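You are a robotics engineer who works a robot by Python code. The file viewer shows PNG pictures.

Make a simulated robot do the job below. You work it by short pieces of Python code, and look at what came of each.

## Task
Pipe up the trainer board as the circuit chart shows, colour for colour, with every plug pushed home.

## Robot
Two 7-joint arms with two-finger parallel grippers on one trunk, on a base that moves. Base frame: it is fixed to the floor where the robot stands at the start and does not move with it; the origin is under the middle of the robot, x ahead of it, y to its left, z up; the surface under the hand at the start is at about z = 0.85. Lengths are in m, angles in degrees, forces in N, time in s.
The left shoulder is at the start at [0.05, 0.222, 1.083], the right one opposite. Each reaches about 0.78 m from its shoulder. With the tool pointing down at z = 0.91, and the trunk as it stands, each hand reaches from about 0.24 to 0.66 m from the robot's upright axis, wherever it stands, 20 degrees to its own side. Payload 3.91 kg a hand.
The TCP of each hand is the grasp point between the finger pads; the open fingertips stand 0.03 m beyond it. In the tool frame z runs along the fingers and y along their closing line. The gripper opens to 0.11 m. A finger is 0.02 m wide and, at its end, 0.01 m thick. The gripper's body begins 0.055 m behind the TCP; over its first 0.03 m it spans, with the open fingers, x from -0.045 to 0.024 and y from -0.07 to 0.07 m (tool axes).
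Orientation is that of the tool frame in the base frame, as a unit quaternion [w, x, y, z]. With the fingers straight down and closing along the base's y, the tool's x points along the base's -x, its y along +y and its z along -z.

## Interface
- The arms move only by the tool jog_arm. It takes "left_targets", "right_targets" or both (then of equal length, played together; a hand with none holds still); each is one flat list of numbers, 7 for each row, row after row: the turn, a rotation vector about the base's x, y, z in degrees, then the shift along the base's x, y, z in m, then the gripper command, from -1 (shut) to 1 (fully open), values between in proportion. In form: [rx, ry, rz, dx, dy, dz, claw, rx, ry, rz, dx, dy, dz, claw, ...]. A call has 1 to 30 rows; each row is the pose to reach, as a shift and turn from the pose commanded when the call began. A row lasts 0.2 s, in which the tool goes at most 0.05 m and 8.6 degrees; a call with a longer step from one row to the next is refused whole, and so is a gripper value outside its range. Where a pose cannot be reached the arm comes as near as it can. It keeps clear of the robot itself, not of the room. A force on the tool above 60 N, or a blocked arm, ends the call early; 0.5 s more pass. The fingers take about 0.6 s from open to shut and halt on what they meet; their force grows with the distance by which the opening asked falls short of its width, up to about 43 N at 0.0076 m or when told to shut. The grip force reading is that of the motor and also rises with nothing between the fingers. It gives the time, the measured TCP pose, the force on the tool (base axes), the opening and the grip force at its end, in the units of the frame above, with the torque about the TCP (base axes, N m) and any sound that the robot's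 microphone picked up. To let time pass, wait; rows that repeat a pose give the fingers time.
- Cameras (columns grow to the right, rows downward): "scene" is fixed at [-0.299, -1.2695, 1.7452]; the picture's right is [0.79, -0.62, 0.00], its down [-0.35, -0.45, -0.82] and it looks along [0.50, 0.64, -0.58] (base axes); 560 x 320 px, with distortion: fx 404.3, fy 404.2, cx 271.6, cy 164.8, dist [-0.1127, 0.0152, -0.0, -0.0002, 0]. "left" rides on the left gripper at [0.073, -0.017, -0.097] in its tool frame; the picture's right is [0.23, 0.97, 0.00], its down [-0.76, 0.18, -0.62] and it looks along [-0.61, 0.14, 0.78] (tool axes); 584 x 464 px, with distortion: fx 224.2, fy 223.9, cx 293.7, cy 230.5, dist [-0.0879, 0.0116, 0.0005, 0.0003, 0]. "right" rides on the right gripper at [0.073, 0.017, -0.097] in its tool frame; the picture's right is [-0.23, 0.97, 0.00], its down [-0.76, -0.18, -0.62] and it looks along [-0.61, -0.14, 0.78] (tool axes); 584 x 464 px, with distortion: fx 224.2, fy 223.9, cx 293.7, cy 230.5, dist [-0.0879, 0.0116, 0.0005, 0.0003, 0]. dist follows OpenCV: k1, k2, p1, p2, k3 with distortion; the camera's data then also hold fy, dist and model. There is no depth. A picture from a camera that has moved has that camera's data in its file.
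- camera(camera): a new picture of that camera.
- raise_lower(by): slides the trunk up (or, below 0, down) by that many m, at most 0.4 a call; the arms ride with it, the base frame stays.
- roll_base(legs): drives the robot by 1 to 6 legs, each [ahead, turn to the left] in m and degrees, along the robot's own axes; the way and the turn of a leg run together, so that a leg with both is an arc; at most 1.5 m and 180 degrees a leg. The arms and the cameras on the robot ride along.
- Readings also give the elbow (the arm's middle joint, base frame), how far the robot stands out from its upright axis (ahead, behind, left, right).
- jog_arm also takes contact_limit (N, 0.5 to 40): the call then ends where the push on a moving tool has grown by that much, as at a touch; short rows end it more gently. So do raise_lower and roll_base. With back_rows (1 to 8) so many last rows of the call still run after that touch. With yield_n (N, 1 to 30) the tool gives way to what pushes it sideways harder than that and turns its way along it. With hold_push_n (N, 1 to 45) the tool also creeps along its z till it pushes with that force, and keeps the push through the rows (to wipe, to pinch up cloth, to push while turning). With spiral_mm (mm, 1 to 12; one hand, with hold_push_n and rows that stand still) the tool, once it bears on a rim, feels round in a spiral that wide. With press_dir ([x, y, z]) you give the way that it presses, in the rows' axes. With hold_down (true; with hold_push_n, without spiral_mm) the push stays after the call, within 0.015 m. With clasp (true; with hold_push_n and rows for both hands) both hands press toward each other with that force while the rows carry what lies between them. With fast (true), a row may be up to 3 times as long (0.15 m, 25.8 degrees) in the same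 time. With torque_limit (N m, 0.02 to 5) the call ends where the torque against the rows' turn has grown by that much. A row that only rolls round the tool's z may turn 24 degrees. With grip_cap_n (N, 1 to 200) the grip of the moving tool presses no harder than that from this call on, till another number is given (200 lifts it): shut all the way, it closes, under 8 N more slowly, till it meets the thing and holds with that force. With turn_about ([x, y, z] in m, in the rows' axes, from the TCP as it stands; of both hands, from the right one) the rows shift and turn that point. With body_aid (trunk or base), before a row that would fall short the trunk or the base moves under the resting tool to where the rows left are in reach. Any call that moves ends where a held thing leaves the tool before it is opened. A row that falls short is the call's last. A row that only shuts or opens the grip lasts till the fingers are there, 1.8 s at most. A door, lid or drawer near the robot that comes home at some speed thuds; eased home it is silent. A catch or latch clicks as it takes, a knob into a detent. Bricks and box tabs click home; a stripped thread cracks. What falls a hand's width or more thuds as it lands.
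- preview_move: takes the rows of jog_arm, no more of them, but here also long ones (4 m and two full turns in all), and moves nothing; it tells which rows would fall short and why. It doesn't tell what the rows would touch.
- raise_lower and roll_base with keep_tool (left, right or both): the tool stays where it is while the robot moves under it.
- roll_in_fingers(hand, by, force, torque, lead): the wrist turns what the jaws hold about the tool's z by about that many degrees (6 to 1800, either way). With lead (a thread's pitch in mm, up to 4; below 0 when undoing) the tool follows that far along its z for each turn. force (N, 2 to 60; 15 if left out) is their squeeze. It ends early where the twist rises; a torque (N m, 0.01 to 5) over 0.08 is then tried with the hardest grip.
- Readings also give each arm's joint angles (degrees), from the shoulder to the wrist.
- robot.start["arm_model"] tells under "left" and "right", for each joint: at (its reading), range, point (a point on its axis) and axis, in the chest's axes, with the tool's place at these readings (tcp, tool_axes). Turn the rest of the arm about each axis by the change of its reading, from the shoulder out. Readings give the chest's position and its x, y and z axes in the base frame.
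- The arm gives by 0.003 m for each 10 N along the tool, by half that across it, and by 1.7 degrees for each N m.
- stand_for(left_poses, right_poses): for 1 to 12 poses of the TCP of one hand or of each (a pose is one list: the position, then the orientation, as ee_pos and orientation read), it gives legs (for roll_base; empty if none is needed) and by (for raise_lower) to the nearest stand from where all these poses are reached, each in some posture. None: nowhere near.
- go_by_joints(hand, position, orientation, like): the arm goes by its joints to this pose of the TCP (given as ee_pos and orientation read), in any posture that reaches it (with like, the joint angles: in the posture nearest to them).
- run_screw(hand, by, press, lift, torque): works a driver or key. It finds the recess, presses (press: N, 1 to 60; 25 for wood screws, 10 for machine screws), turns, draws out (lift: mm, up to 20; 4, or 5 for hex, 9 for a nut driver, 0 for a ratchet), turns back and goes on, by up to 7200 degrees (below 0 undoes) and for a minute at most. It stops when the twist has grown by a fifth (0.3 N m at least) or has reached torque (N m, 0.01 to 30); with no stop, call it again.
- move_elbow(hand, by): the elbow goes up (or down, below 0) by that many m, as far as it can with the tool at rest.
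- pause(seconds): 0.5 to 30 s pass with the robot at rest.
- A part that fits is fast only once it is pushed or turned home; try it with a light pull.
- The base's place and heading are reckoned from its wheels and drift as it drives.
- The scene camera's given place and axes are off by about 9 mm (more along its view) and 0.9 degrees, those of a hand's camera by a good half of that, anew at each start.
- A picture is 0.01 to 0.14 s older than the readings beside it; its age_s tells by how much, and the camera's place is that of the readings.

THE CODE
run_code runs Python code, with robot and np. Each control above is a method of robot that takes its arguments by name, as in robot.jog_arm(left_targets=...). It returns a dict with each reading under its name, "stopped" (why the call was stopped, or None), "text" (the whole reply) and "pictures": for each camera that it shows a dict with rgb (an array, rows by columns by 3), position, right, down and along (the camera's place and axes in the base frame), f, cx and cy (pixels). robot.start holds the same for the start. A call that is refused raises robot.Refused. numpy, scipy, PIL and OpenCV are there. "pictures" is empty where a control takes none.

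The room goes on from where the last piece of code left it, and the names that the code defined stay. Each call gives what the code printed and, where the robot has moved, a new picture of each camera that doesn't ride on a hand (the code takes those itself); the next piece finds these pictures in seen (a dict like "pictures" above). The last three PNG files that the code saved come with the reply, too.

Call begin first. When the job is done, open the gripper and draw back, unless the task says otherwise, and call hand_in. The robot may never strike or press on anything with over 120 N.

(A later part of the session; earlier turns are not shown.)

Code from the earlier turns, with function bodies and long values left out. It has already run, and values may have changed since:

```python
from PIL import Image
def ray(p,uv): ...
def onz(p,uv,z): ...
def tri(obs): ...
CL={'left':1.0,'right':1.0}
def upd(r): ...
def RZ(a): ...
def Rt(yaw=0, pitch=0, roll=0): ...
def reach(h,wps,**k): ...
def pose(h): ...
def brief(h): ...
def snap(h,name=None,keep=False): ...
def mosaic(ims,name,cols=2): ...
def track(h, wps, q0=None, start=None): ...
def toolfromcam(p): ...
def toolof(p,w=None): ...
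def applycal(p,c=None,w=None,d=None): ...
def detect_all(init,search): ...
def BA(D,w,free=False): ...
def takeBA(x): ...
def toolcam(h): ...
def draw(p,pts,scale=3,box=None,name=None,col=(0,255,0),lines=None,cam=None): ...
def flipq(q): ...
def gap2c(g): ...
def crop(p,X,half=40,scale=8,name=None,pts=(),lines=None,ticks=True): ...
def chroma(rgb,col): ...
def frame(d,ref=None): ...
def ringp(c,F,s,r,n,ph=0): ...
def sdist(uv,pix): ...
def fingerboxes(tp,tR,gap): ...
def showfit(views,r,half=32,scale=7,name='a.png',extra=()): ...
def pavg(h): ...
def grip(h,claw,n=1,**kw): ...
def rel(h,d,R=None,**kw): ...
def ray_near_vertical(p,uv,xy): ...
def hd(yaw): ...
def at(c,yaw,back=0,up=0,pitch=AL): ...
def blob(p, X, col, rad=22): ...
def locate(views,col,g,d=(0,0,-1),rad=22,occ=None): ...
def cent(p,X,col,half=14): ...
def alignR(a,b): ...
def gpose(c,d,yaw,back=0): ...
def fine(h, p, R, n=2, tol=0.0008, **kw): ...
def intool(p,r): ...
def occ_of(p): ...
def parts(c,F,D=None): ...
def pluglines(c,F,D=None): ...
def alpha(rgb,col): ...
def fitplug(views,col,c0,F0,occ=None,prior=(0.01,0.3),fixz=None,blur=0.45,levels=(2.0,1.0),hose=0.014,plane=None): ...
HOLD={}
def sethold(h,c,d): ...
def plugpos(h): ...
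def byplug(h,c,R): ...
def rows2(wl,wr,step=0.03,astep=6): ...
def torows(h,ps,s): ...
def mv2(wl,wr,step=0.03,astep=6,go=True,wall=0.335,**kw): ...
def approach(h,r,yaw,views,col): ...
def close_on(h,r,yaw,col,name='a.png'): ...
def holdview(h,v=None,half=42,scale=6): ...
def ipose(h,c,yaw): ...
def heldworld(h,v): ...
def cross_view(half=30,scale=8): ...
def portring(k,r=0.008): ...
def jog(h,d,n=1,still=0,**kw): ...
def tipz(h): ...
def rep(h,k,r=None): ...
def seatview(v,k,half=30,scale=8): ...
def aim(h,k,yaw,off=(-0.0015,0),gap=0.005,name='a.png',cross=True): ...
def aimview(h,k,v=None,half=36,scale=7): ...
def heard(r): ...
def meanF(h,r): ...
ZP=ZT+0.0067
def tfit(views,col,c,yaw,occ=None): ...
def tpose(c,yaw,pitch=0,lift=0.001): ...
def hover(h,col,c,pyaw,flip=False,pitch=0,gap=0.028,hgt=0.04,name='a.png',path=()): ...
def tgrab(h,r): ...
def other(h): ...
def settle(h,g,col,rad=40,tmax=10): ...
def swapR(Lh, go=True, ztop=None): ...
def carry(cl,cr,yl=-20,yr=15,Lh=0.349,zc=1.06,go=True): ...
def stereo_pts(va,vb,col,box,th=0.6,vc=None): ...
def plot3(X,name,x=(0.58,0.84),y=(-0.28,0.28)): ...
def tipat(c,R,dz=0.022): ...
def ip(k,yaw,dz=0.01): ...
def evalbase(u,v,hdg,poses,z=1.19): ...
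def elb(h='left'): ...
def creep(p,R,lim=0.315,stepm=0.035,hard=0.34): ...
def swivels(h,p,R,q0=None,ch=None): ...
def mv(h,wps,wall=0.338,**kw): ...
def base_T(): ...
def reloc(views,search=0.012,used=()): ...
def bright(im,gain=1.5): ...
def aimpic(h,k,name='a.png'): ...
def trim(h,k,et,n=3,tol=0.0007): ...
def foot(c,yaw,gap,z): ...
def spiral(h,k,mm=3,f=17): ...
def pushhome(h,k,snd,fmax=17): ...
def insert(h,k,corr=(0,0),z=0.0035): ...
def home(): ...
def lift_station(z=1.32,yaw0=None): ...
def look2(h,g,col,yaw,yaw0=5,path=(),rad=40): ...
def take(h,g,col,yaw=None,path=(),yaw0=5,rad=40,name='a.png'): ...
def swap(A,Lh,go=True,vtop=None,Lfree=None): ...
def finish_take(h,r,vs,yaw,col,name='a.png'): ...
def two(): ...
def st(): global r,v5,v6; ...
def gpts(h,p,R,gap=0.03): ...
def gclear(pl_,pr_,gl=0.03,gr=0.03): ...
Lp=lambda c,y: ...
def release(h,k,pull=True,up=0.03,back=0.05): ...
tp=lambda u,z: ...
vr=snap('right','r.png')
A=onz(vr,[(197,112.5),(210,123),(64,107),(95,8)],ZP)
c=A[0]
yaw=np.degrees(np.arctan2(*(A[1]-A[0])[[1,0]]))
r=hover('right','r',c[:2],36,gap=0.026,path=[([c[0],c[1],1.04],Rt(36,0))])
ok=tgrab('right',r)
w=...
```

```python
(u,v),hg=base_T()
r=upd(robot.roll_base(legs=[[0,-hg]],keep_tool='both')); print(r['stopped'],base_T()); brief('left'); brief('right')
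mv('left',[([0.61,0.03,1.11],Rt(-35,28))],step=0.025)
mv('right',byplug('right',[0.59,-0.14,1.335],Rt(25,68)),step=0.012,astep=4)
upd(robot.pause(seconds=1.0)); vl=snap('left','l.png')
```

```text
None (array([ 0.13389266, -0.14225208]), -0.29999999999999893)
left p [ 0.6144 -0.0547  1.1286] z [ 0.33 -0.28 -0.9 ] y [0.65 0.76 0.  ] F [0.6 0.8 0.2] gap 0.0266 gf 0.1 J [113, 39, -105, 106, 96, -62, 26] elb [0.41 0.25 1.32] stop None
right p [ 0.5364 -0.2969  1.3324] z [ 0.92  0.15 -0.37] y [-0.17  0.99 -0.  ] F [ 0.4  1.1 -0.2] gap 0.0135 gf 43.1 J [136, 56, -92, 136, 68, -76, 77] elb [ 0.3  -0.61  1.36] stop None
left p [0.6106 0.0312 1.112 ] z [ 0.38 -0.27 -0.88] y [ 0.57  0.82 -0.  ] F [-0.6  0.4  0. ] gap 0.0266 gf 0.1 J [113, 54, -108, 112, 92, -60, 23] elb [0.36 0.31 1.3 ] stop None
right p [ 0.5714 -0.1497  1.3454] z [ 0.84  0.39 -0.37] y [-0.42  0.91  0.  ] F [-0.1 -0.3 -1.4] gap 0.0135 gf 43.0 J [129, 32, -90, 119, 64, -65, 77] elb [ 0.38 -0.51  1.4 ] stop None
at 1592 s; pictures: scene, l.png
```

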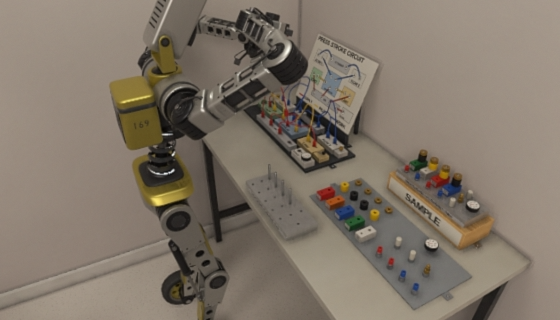

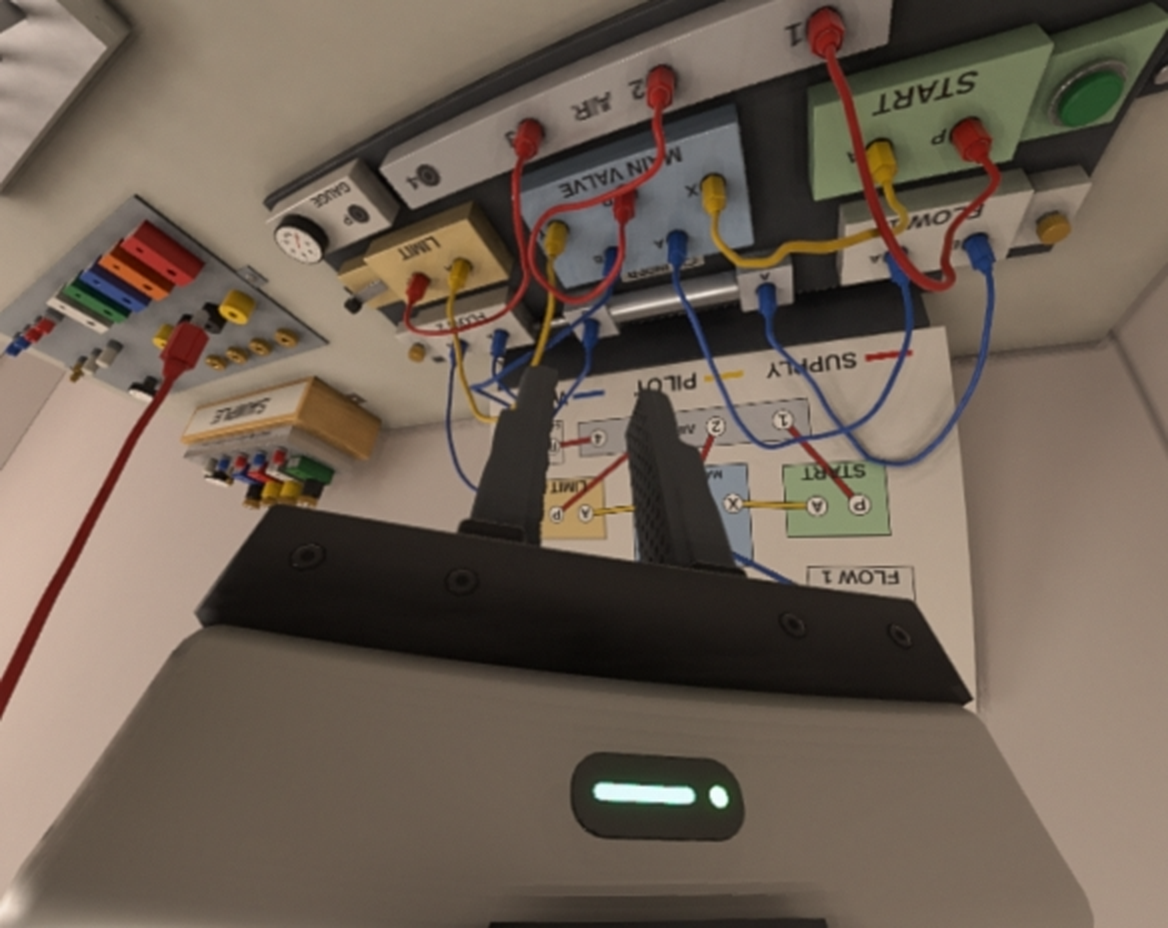

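```python
take('left',plugpos('right')+[-0.016,0.0,-0.285],'r',rad=25)
print(plugpos('right')-plugpos('left'))
g=swap('right',0.287); print(g)
rel('left',[0,0,0.045],step=0.01)
g2=plugpos('left')+[0.0,-0.05,-0.208]
upd(robot.pause(seconds=1.0)); vr=snap('right'); _=draw(vr,[g2],1.5,name='b.png')
```

```text
settled after 3 px 261 225 s 0.77
plug [ 0.5735 -0.16    1.051 ] d [-0.003 -0.062 -0.998] tilt 3.6 err 0.107
guess off [ -2. -19.   2.]
fine err [-0.9  0.5  1.7] deg 0.14
moved [-0.7 -0.4  2.1] d [ 0.026 -0.097 -0.995] err 0.235 in tool [[0.0038, -0.0002, 0.0256], [0.5365, 0.0132, 0.8438]]
left p [ 0.5692 -0.1482  1.076 ] z [ 0.21 -0.58 -0.79] y [ 0.93  0.37 -0.03] F [-0.5 -0.2  0.3] gap 0.0135 gf 43.3 J [105, 34, -108, 110, 95, -39, 8] elb [0.43 0.23 1.29] stop None
hold left [0.0037 0.     0.0256] alpha 32.5
[0.01769267 0.01980552 0.28070167]
span 0.190..0.263 end 0.210; rows 23 left elbow v 0.251
left p [ 0.5801 -0.0633  1.2319] z [ 0.06 -0.37 -0.92] y [ 0.98  0.17 -0.  ] F [ 0.5  0.1 -1.1] gap 0.0135 gf 43.2 J [120, 36, -96, 93, 123, -80, -22] elb [0.4  0.23 1.35] stop None
right p [ 0.5788 -0.2108  1.0732] z [-0.01  0.09 -1.  ] y [0.98 0.18 0.  ] F [-0.5  1.1 -0.3] gap 0.0135 gf 43.7 J [103, 26, -100, 94, 104, -81, 146] elb [ 0.45 -0.48  1.28] stop None
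right p [ 0.5788 -0.2107  1.0733] z [-0.01  0.09 -1.  ] y [0.98 0.18 0.  ] F [-0.4 -0.4  0.5] gap 0.0402 gf 0.1 J [103, 26, -100, 94, 104, -81, 146] elb [ 0.45 -0.48  1.28] stop None
[ 0.59685472 -0.11618471  1.00688972]
left p [ 0.5787 -0.0638  1.2758] z [ 0.06 -0.37 -0.92] y [ 0.98  0.17 -0.  ] F [ 0.1 -0.4 -0.5] gap 0.0135 gf 42.8 J [122, 34, -93, 87, 125, -86, -23] elb [0.4  0.22 1.36] stop None
at 1617 s; pictures: scene, a.png, b.png
```

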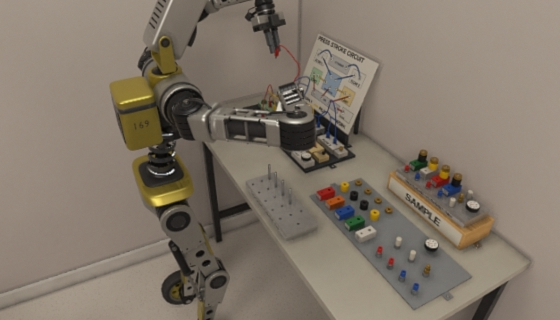

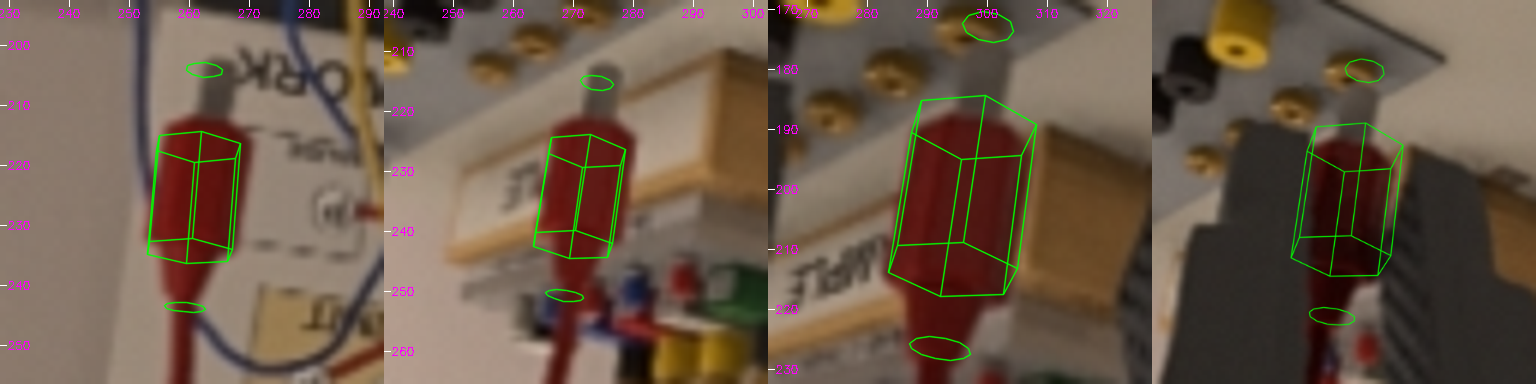

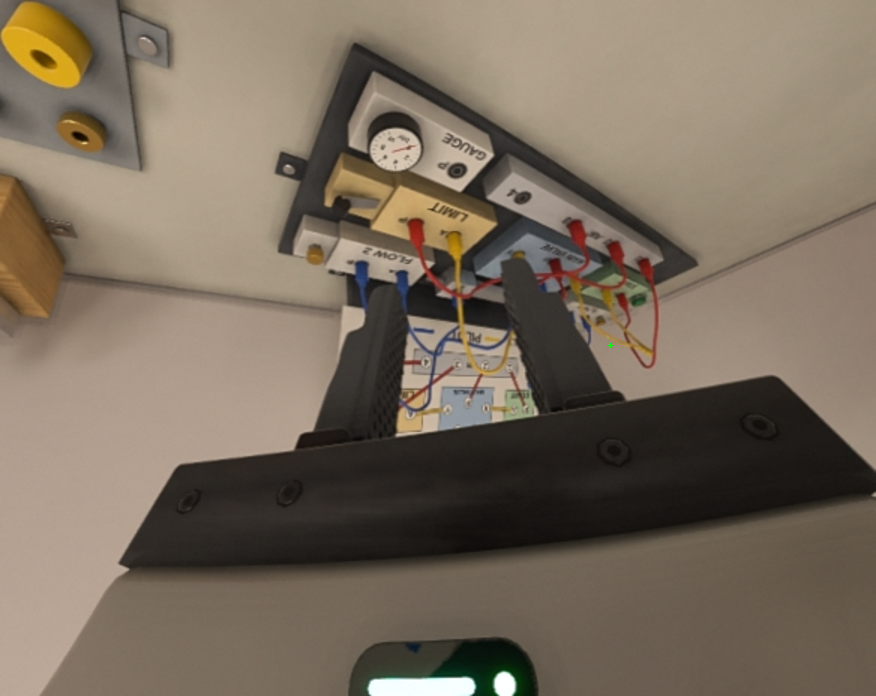

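```python
vs_=snap('scene'); vl=snap('left','l.png')
im=np.array(Image.fromarray(vs_['rgb'][20:150,230:360]).resize((910,910),Image.BICUBIC)); Image.fromarray(im).save('a.png'); brief('left'); brief('right')
```

```text
left p [ 0.5789 -0.0635  1.2753] z [ 0.06 -0.37 -0.92] y [ 0.98  0.17 -0.  ] F [0.2 0.  0. ] gap 0.0135 gf 43.4 J [122, 34, -93, 87, 125, -86, -23] elb [0.4  0.22 1.36] stop None
right p [ 0.5598 -0.2685  1.0594] z [ 0.39  0.38 -0.84] y [-0.71  0.71 -0.  ] F [-0.5 -0.2 -0.4] gap 0.0402 gf 0.1 J [101, 54, -104, 124, 76, -52, 30] elb [ 0.37 -0.6   1.26] stop None
at 1618 s; pictures: l.png, a.png
```

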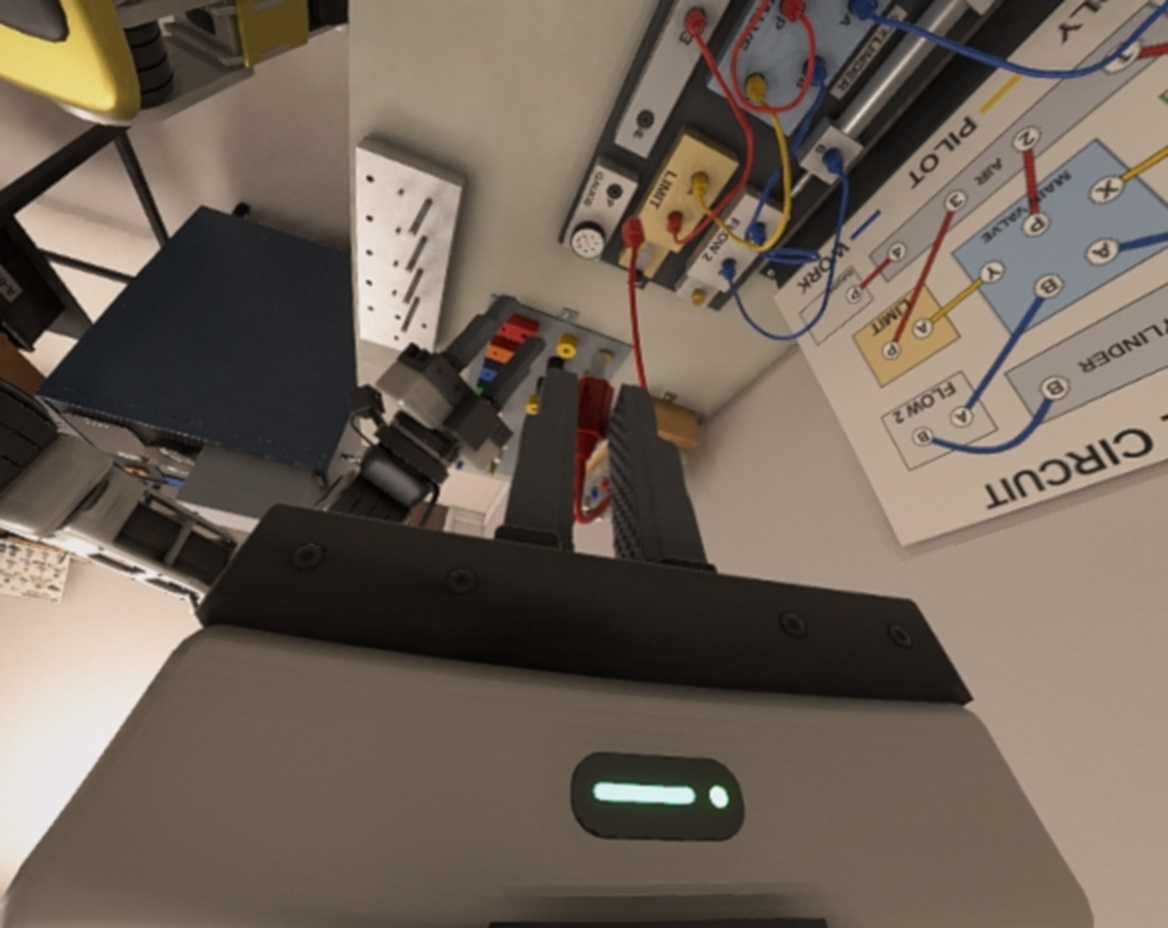

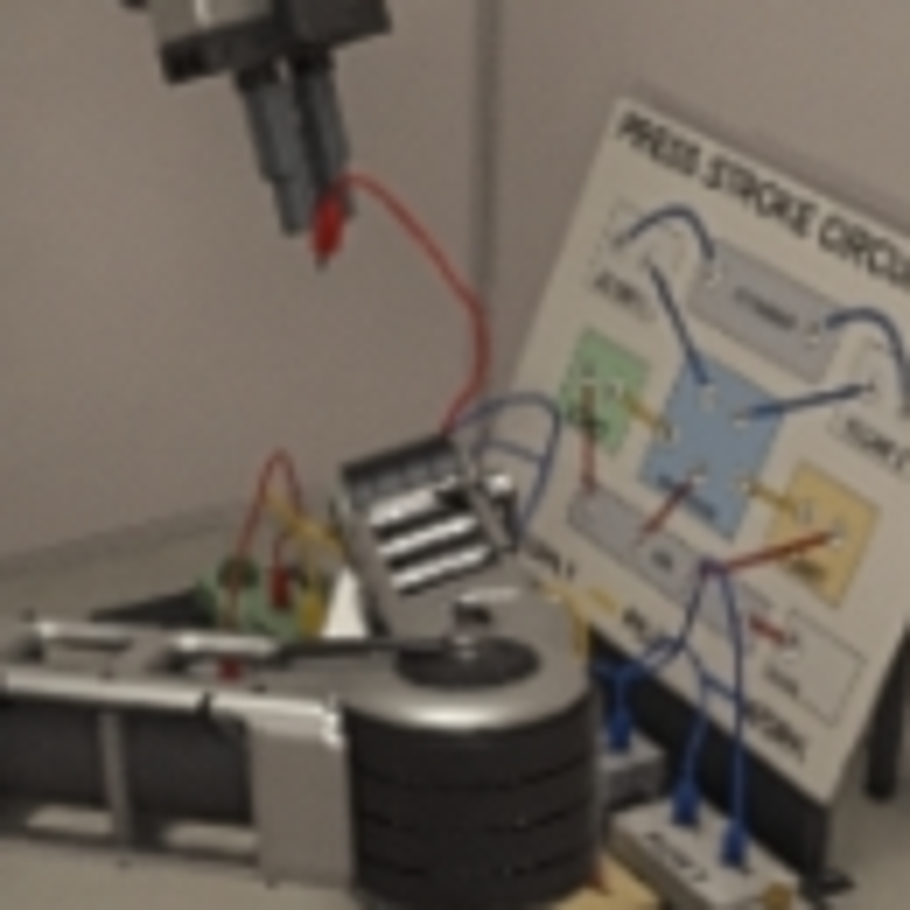

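```python
d=ray(vl,(316,117))[0]; 
for t in (0.24,0.27,0.30): print(np.round(vl['position']+d*t,3))
g3=vl['position']+d*0.27
mv('right',[([0.53,-0.27,1.10],Rt(40,45))],step=0.02,contact_limit=3)
upd(robot.pause(seconds=1.0)); vr=snap('right'); _=draw(vr,[vl['position']+d*t for t in (0.24,0.27,0.30)],2,name='b.png')
```

```text
[ 0.594 -0.077  1.137]
[ 0.601 -0.092  1.112]
[ 0.607 -0.106  1.087]
right p [ 0.5288 -0.2697  1.1011] z [ 0.54  0.46 -0.7 ] y [-0.65  0.76  0.  ] F [-0.3 -0.4  0.4] gap 0.0402 gf 0.0 J [102, 63, -101, 138, 63, -50, 46] elb [ 0.33 -0.63  1.25] stop None
at 1622 s; pictures: scene, b.png
```

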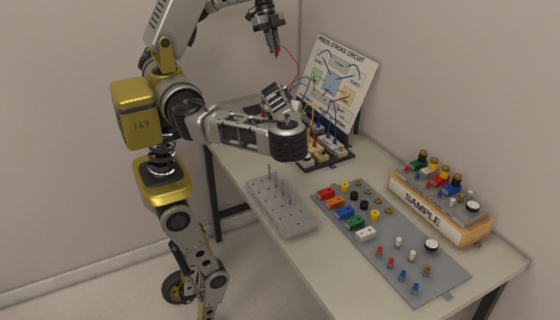

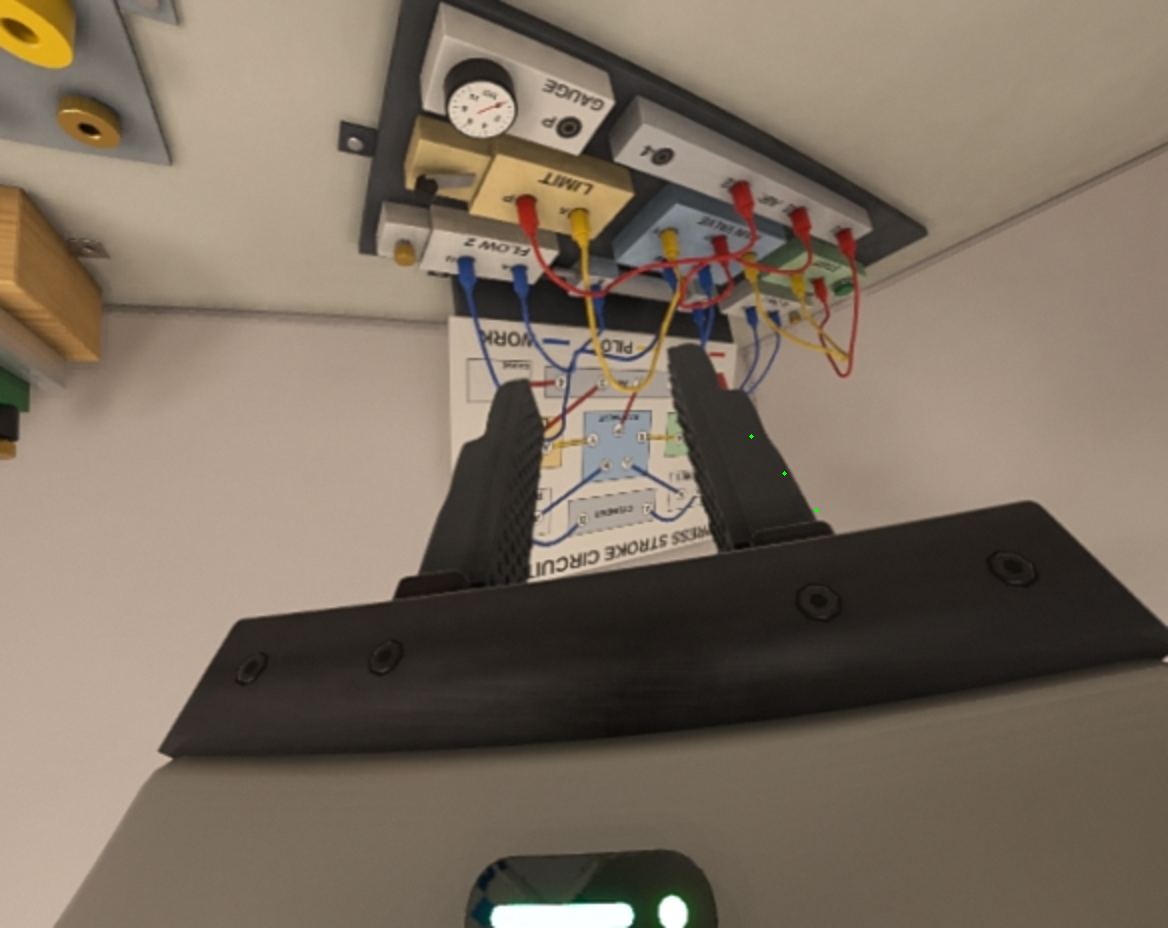

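```python
take('right',np.array([0.615,-0.123,1.056]),'r',yaw=62,rad=25)
print(plugpos('right')-plugpos('left'))
```

```text
settled after 3 px 311 222 s 0.76
plug [ 0.6133 -0.121   1.0567] d [ 0.031 -0.144 -0.989] tilt 8.5 err 0.120
guess off [-2.  2.  1.]
fine err [ 2.8 -3.1 -0. ] deg 0.44
moved [ 1.2 -0.2 -0.5] d [ 0.027 -0.152 -0.988] err 0.164 in tool [[0.0035, 0.0028, 0.0263], [0.5813, 0.0042, 0.8137]]
fine err [-2.5  0.8 -0.8] deg 0.37
right p [ 0.6064 -0.1264  1.0807] z [ 0.3   0.38 -0.88] y [-0.88  0.46 -0.1 ] F [ 1.2 -0.7 -0.2] gap 0.0128 gf 42.5 J [102, 23, -100, 99, 87, -56, 15] elb [ 0.45 -0.47  1.28] stop None
hold right [0.0043 0.     0.0253] alpha 35.1
[ 0.03238261 -0.05055982 -0.1938158 ]
at 1633 s; pictures: scene, a.png
```

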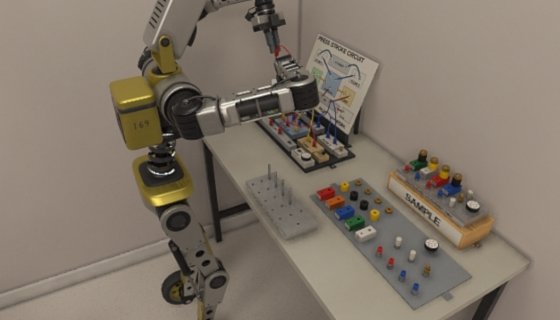

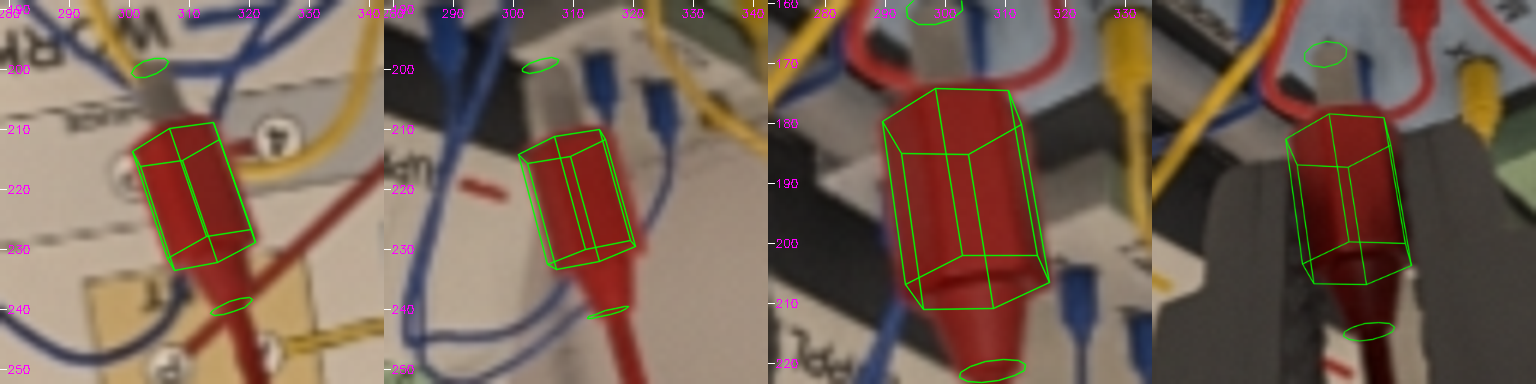

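```python
mv2([ipose('left',[0.59,-0.045,1.18],-62),ipose('left',[0.59,-0.05,1.06],-35)],[ipose('right',[0.595,-0.19,1.06],55),ipose('right',[0.575,-0.215,1.06],50)])
upd(robot.pause(seconds=0.5)); vl=snap('left'); vr=snap('right'); reloc([vl,vr])
p,R=pavg('left'); c,d=HOLD['left']
r=min([fitplug([vl,vr],'r',p+R@c,frame(R@d)@RZ(ph),occ=[occ_of(vl),occ_of(vr)],hose=0.001) for ph in (0,30)],key=lambda q:q['err'])
print(np.round(intool(vl,r),4),r['err'],HOLD['left'])
mosaic([bright(holdview('left',vl,half=32,scale=9),1.5),bright(crop(vr,p+R@c,24,12,lines=pluglines(p+R@c,frame(R@d))),1.3)],'a.png'); Image.fromarray(draw(vr,[],2)).save('r.png')
```

```text
span 0.163..0.192 end 0.166; rows 9 left elbow v 0.287
left p [ 0.58   -0.043   1.0869] z [ 0.44 -0.31 -0.84] y [0.58 0.82 0.  ] F [-0.8 -0.4 -0.1] gap 0.0135 gf 42.5 J [114, 45, -114, 121, 78, -52, 46] elb [0.38 0.27 1.31] stop None
right p [ 0.5671 -0.2224  1.0832] z [ 0.37  0.44 -0.82] y [-0.76  0.65  0.01] F [ 0.9 -0.1  0. ] gap 0.0128 gf 43.1 J [102, 47, -101, 120, 80, -52, 28] elb [ 0.39 -0.57  1.27] stop None
n 4 of 4 shift mm [-0.5 -0.3] turn -0.04 rms 0.21
[[-3.600e-03  4.000e-04  3.340e-02]
 [ 6.280e-01  4.640e-02  7.768e-01]] 0.18795755229984026 (array([0.00373808, 0.        , 0.02561142]), array([0.53656824, 0.        , 0.84385693]))
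at 1635 s; pictures: scene, a.png, r.png
```

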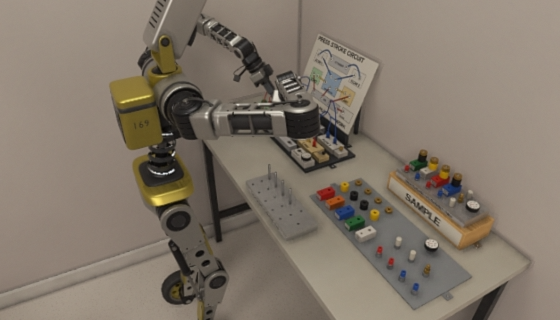

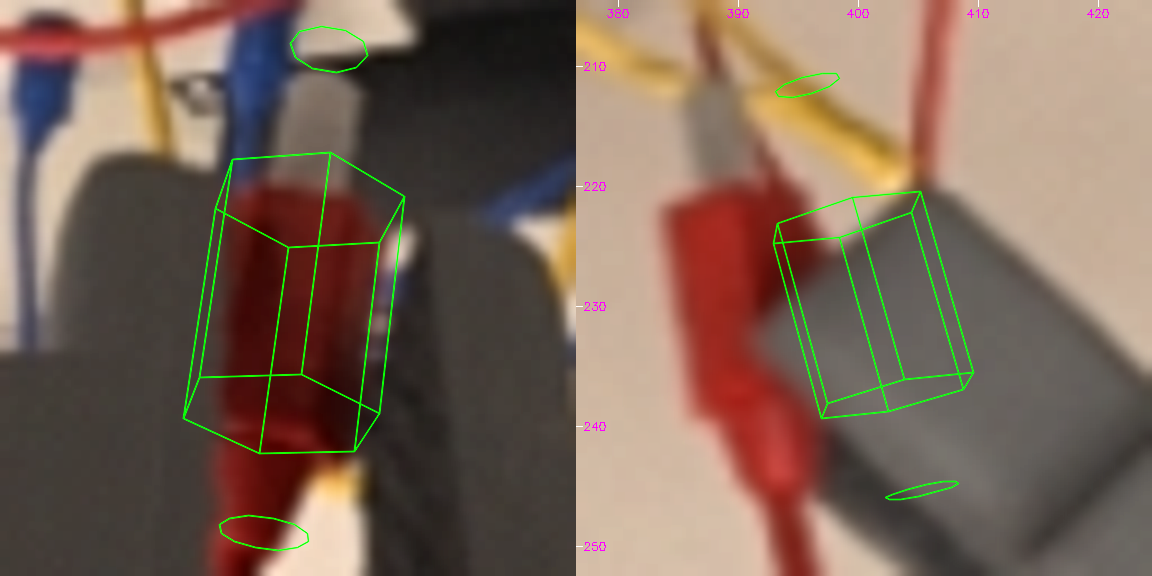

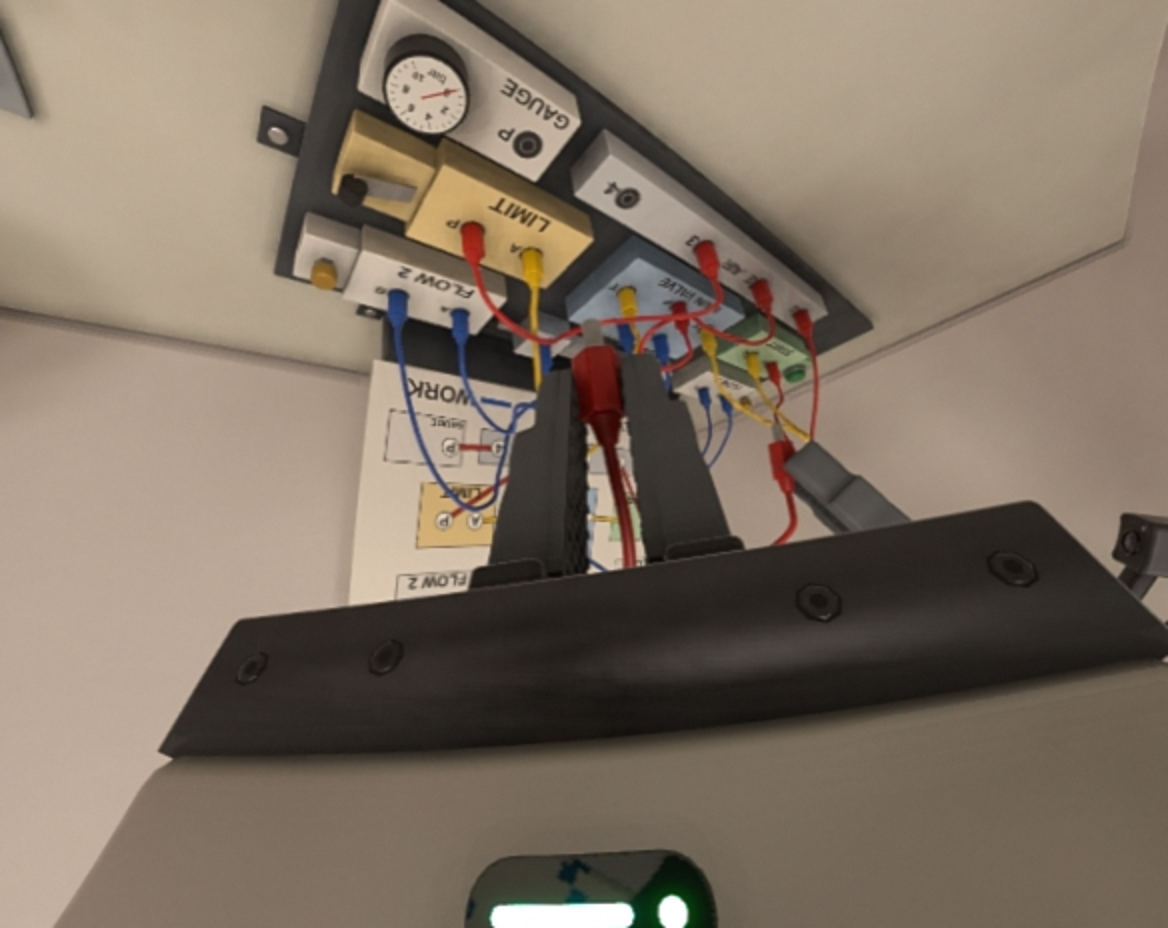

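```python
sethold('left',*intool(vl,r))
wl=[ipose('left',[0.595,-0.06,1.05],-50),ipose('left',[0.59,-0.125,1.05],-62)]
wr=[ipose('right',[0.58,-0.205,1.16],62),byplug('right',[0.58,-0.185,1.25],Rt(80,22))]
print([round(gclear(a,b,0.013,0.013),3) for a,b in zip(wl,wr)])
mv2(wl,wr,step=0.02)
grip('left',gap2c(0.045),2); HOLD.pop('left')
p,R=pose('left'); mv('left',[(p-0.07*hd(-62)+[0,0,0.005],R)],step=0.02,quiet=True)
upd(robot.pause(seconds=2.0)); vl=snap('left'); vr=snap('right','r.png')
g4=plugpos('right')+[0,0.05,-0.205]; _=draw(vl,[g4],2,name='l.png')
```

```text
hold left [-0.0036  0.      0.0334] alpha 39.0
[np.float64(0.106), np.float64(0.106)]
span 0.159..0.209 end 0.209; rows 11 left elbow v 0.295
left p [ 0.5815 -0.1045  1.0719] z [ 0.29 -0.56 -0.78] y [ 0.88  0.47 -0.01] F [0.1 0.3 1.1] gap 0.0135 gf 43.5 J [108, 41, -112, 114, 91, -36, 13] elb [0.41 0.26 1.29] stop None
right p [ 0.5802 -0.1865  1.2752] z [ 0.06  0.36 -0.93] y [-0.99  0.17 -0.  ] F [ 0.1 -0.9  0. ] gap 0.0128 gf 42.8 J [117, 26, -85, 83, 120, -88, -18] elb [ 0.42 -0.48  1.35] stop None
left p [ 0.5805 -0.1055  1.0699] z [ 0.3  -0.55 -0.78] y [0.88 0.47 0.  ] F [ 0.2 -0.3  0.6] gap 0.045 gf 0.1 J [108, 40, -113, 114, 90, -37, 13] elb [0.41 0.26 1.29] stop None
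at 1643 s; pictures: scene, r.png, l.png
```

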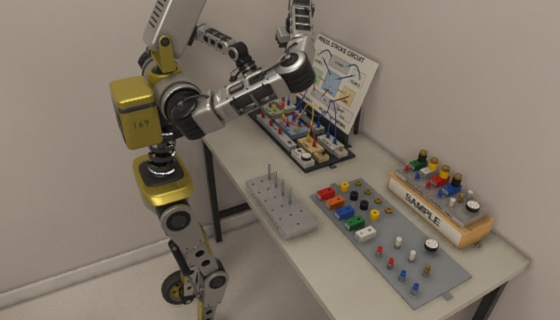

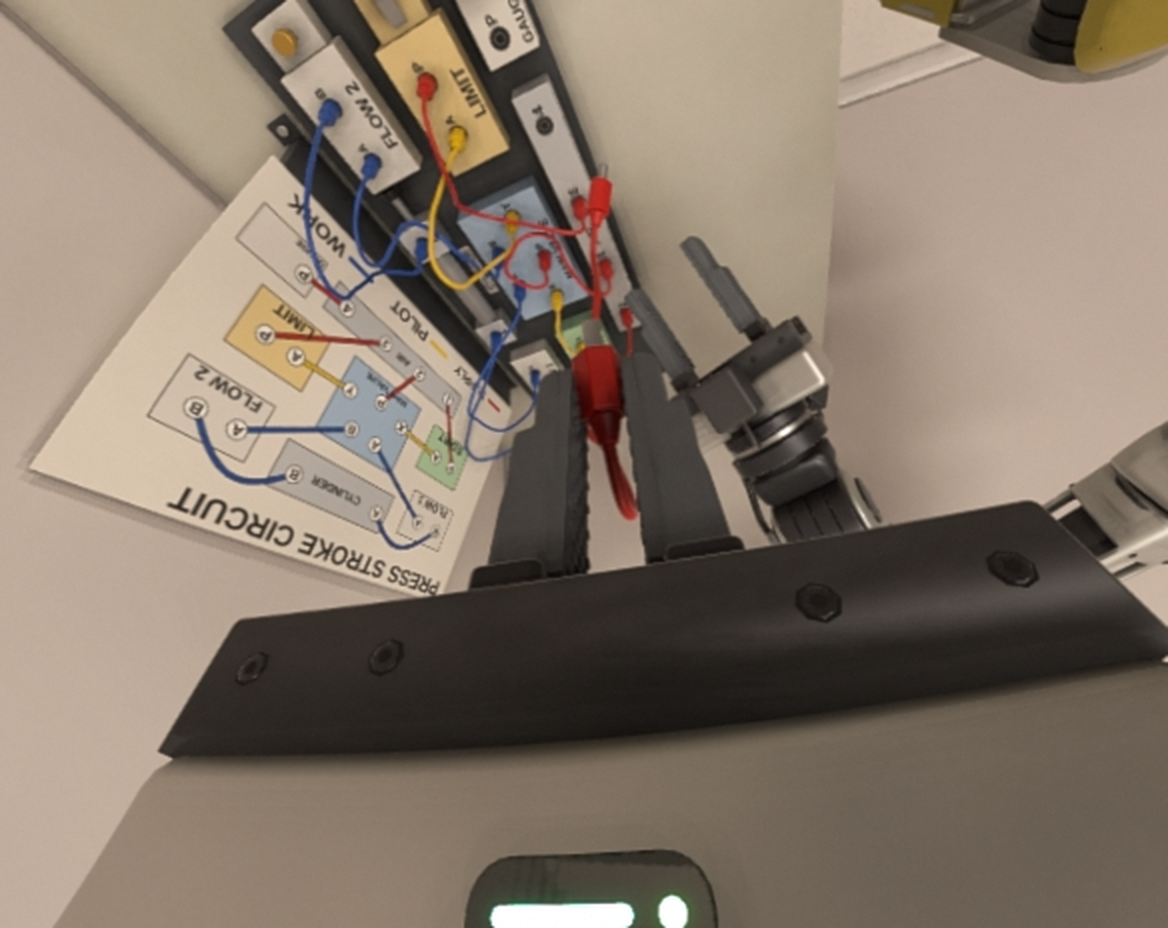

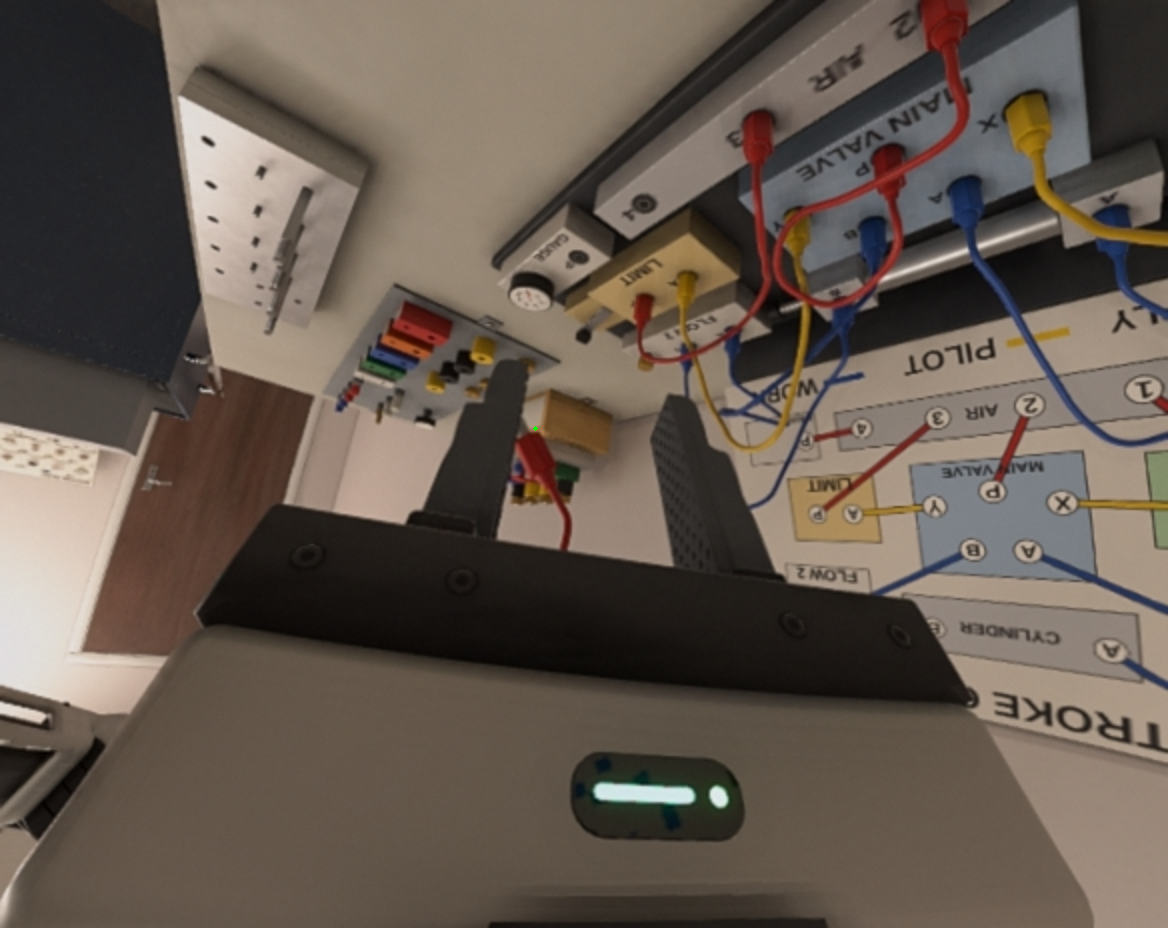

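```python
g,e=tri([(vl,(268,228)),(vr,(300,97))]); print(g,e)
mv('left',[at(g,-40,0.09,0.005,38)],claw=gap2c(0.09),quiet=True); v2=settle('left',g,'r',15); vr=snap('right')
cands=[fitplug([vl,v2,vr],'r',g,frame(d0)@RZ(ph),hose=0.001) for ph in (0,30) for d0 in ([-0.5,0,-0.85],[-0.4,-0.4,-0.8])]
r=min(cands,key=lambda q:q['err']); print(r['c'],r['d'],r['err'])
showfit([vl,v2,vr],r,half=30,scale=7)
```

```text
[ 0.57899603 -0.12849015  1.0582646 ] [array([-2.3, -1.2]), array([-1.3,  1.7])]
settled after 3 px 283 228 s 0.71
[ 0.57984981 -0.12833947  1.0576021 ] [-0.37413835 -0.40220672 -0.8356137 ] 0.20053182690971968
at 1645 s; pictures: scene, a.png
```

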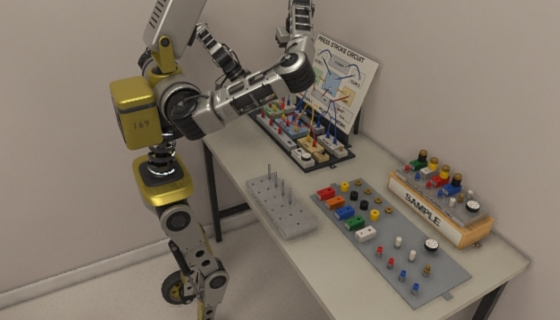

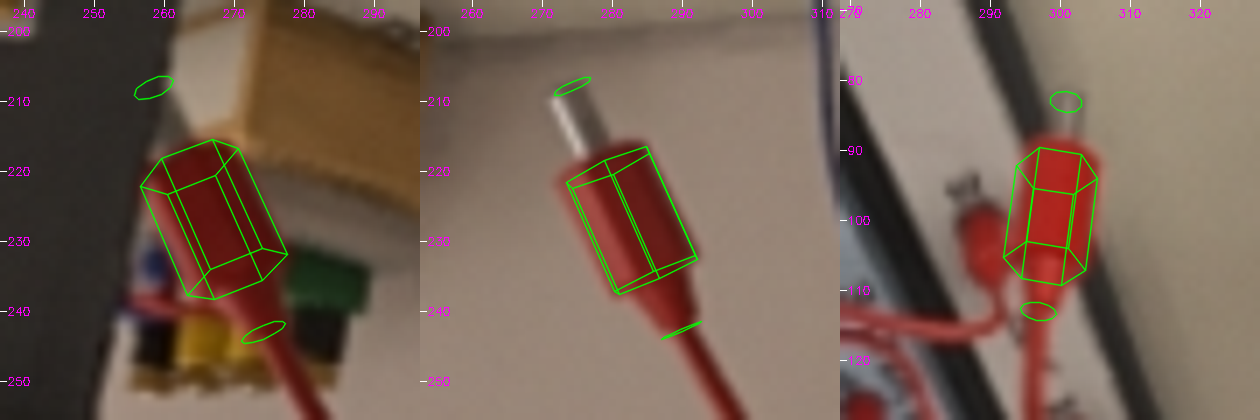

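```python
for yw in (-30,-45,-60,-75,-90):
    w=[gpose(r['c'],r['d'],yw,0.07),gpose(r['c'],r['d'],yw)]
    tr=track('left',w); print(yw,reach('left',w)[0],np.round(w[1][1][:,2],2),[np.round(x[0]).astype(int).tolist() for x in (tr[0],tr[len(tr)//2],tr[-1])],'%.3f'%max(x[1][3:,1].max() for x in tr),'clear %.3f'%gclear(w[1],pose('right')),'lowest %.3f'%gpts('left',*w[1])[:,2].min())
```

```text
-30 True [ 0.18 -0.63 -0.75] [[112, 50, -112, 137, 68, -49, 61], [108, 53, -110, 127, 92, -41, 51], [102, 41, -106, 109, 105, -39, 41]] 0.303 clear 0.071 lowest 1.037
-45 True [ 0.1  -0.73 -0.67] [[112, 52, -113, 136, 69, -46, 56], [106, 56, -111, 123, 105, -35, 23], [99, 43, -106, 106, 120, -36, 12]] 0.315 clear 0.082 lowest 1.036
-60 True [-0.   -0.81 -0.59] [[111, 53, -113, 136, 68, -45, 53], [98, 58, -108, 116, 123, -37, -10], [93, 44, -102, 100, 135, -40, -17]] 0.318 clear 0.094 lowest 1.037
-75 True [-0.12 -0.85 -0.52] [[111, 53, -114, 136, 67, -44, 51], [96, 57, -107, 113, 127, -38, -25], [88, 42, -98, 93, 144, -49, -41]] 0.317 clear 0.107 lowest 1.038
-90 True [-0.26 -0.85 -0.45] [[111, 53, -114, 136, 67, -43, 49], [89, 54, -101, 102, 139, -47, -48], [84, 38, -94, 84, 150, -60, -59]] 0.316 clear 0.123 lowest 1.034
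at 1645 s; pictures: scene
```

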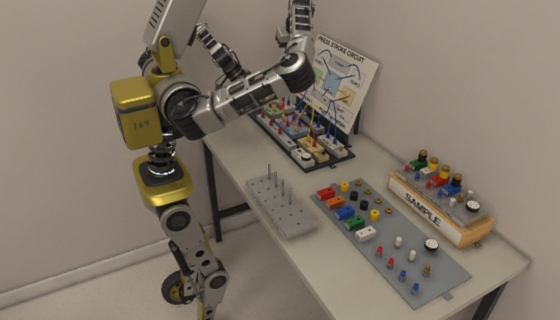

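```python
mv('left',gpose(r['c'],r['d'],-50,0.07),step=0.02,astep=5,quiet=True)
v3=settle('left',r['c'],'r',15); vr=snap('right')
r=min([fitplug([v2,v3,vr],'r',r['c'],frame(r['d'])@RZ(ph),hose=0.008) for ph in (0,30)],key=lambda q:q['err']); print(r['c'],r['d'],r['err'])
CL['left']=gap2c(0.036)
r2,vs=approach('left',r,-50,[v2,v3],'r')
vr=snap('right')
mosaic([crop(p,r2['c'],32,6,lines=pluglines(r2['c'],r2['F'])) for p in vs+[vr]],'a.png',4)
```

```text
settled after 3 px 283 229 s 0.77
[ 0.57908672 -0.12866827  1.05779811] [-0.37728149 -0.42290333 -0.82390015] 0.16946194208729032
fine err [ 0.3 -0.7 -0.2] deg 0.23
moved [-0.6  0.6  0. ] d [-0.319 -0.474 -0.821] err 0.108 in tool [[0.0061, 0.0001, 0.0243], [0.51, 0.0124, 0.8601]]
at 1651 s; pictures: scene, a.png
```

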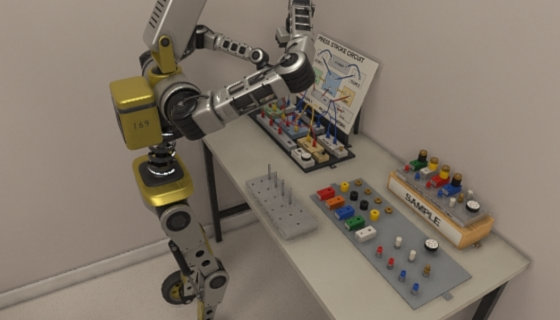

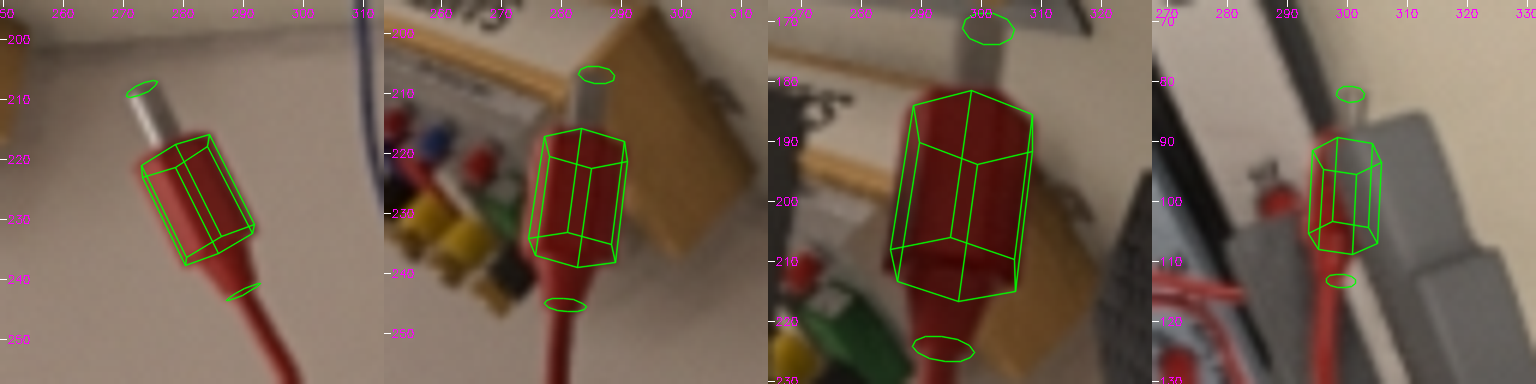

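```python
im=close_on('left',r2,-50,'r')
mv2([ipose('left',[0.585,-0.08,1.055],-45),ipose('left',[0.585,-0.05,1.06],-40)],[ipose('right',[0.58,-0.205,1.16],62),ipose('right',[0.575,-0.215,1.06],50)],step=0.02)
upd(robot.pause(seconds=0.5)); vl=snap('left'); vr=snap('right'); reloc([vl,vr])
ims=[]; FIT={}
for h,vo,vx in (('left',vl,vr),('right',vr,vl)):
    p,R=pavg(h); c,d=HOLD[h]
    q=min([fitplug([vo,vx],'r',p+R@c,frame(R@d)@RZ(ph),occ=[occ_of(vo),occ_of(vx)],hose=0.001) for ph in (0,30)],key=lambda q:q['err']); FIT[h]=intool(vo,q)
    print(h,np.round(intool(vo,q),4).tolist(),q['err'],HOLD[h])
    ims+=[bright(holdview(h,vo,half=32,scale=6),1.5),bright(crop(vx,p+R@c,24,8,lines=pluglines(p+R@c,frame(R@d))),1.3)]
mosaic(ims,'a.png',4)
```

```text
fine err [2.1 1.6 1.6] deg 0.52
left p [ 0.5813 -0.1075  1.0776] z [ 0.12 -0.8  -0.59] y [ 0.67  0.51 -0.54] F [-0.2 -0.3  0.1] gap 0.0128 gf 42.9 J [92, 47, -101, 107, 121, -33, 2] elb [0.4  0.28 1.23] stop None
hold left [0.0067 0.     0.0275] alpha 34.7
span 0.154..0.191 end 0.165; rows 12 left elbow v 0.280
left p [ 0.5769 -0.0436  1.0842] z [ 0.44 -0.37 -0.82] y [0.65 0.76 0.  ] F [0.5 0.1 0.3] gap 0.0128 gf 42.9 J [122, 44, -125, 122, 78, -40, 44] elb [0.38 0.27 1.34] stop None
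right p [ 0.5672 -0.2255  1.0826] z [ 0.37  0.44 -0.82] y [-0.77  0.64  0.  ] F [ 0.8  0.2 -0.4] gap 0.0128 gf 43.5 J [102, 48, -102, 121, 79, -51, 29] elb [ 0.39 -0.57  1.27] stop None
n 4 of 4 shift mm [ 0.4 -0.2] turn -0.06 rms 0.76
left [[0.0047, 0.0009, 0.0289], [0.6359, 0.0021, 0.7717]] 0.31958134556369167 (array([0.00673935, 0.        , 0.02746387]), array([0.56945042, 0.        , 0.82202568]))
right [[0.0035, 0.0003, 0.0284], [0.6513, 0.0014, 0.7588]] 0.3358773797662091 (array([0.00434489, 0.        , 0.02528137]), array([0.57524701, 0.        , 0.81797975]))
at 1657 s; pictures: scene, a.png
```

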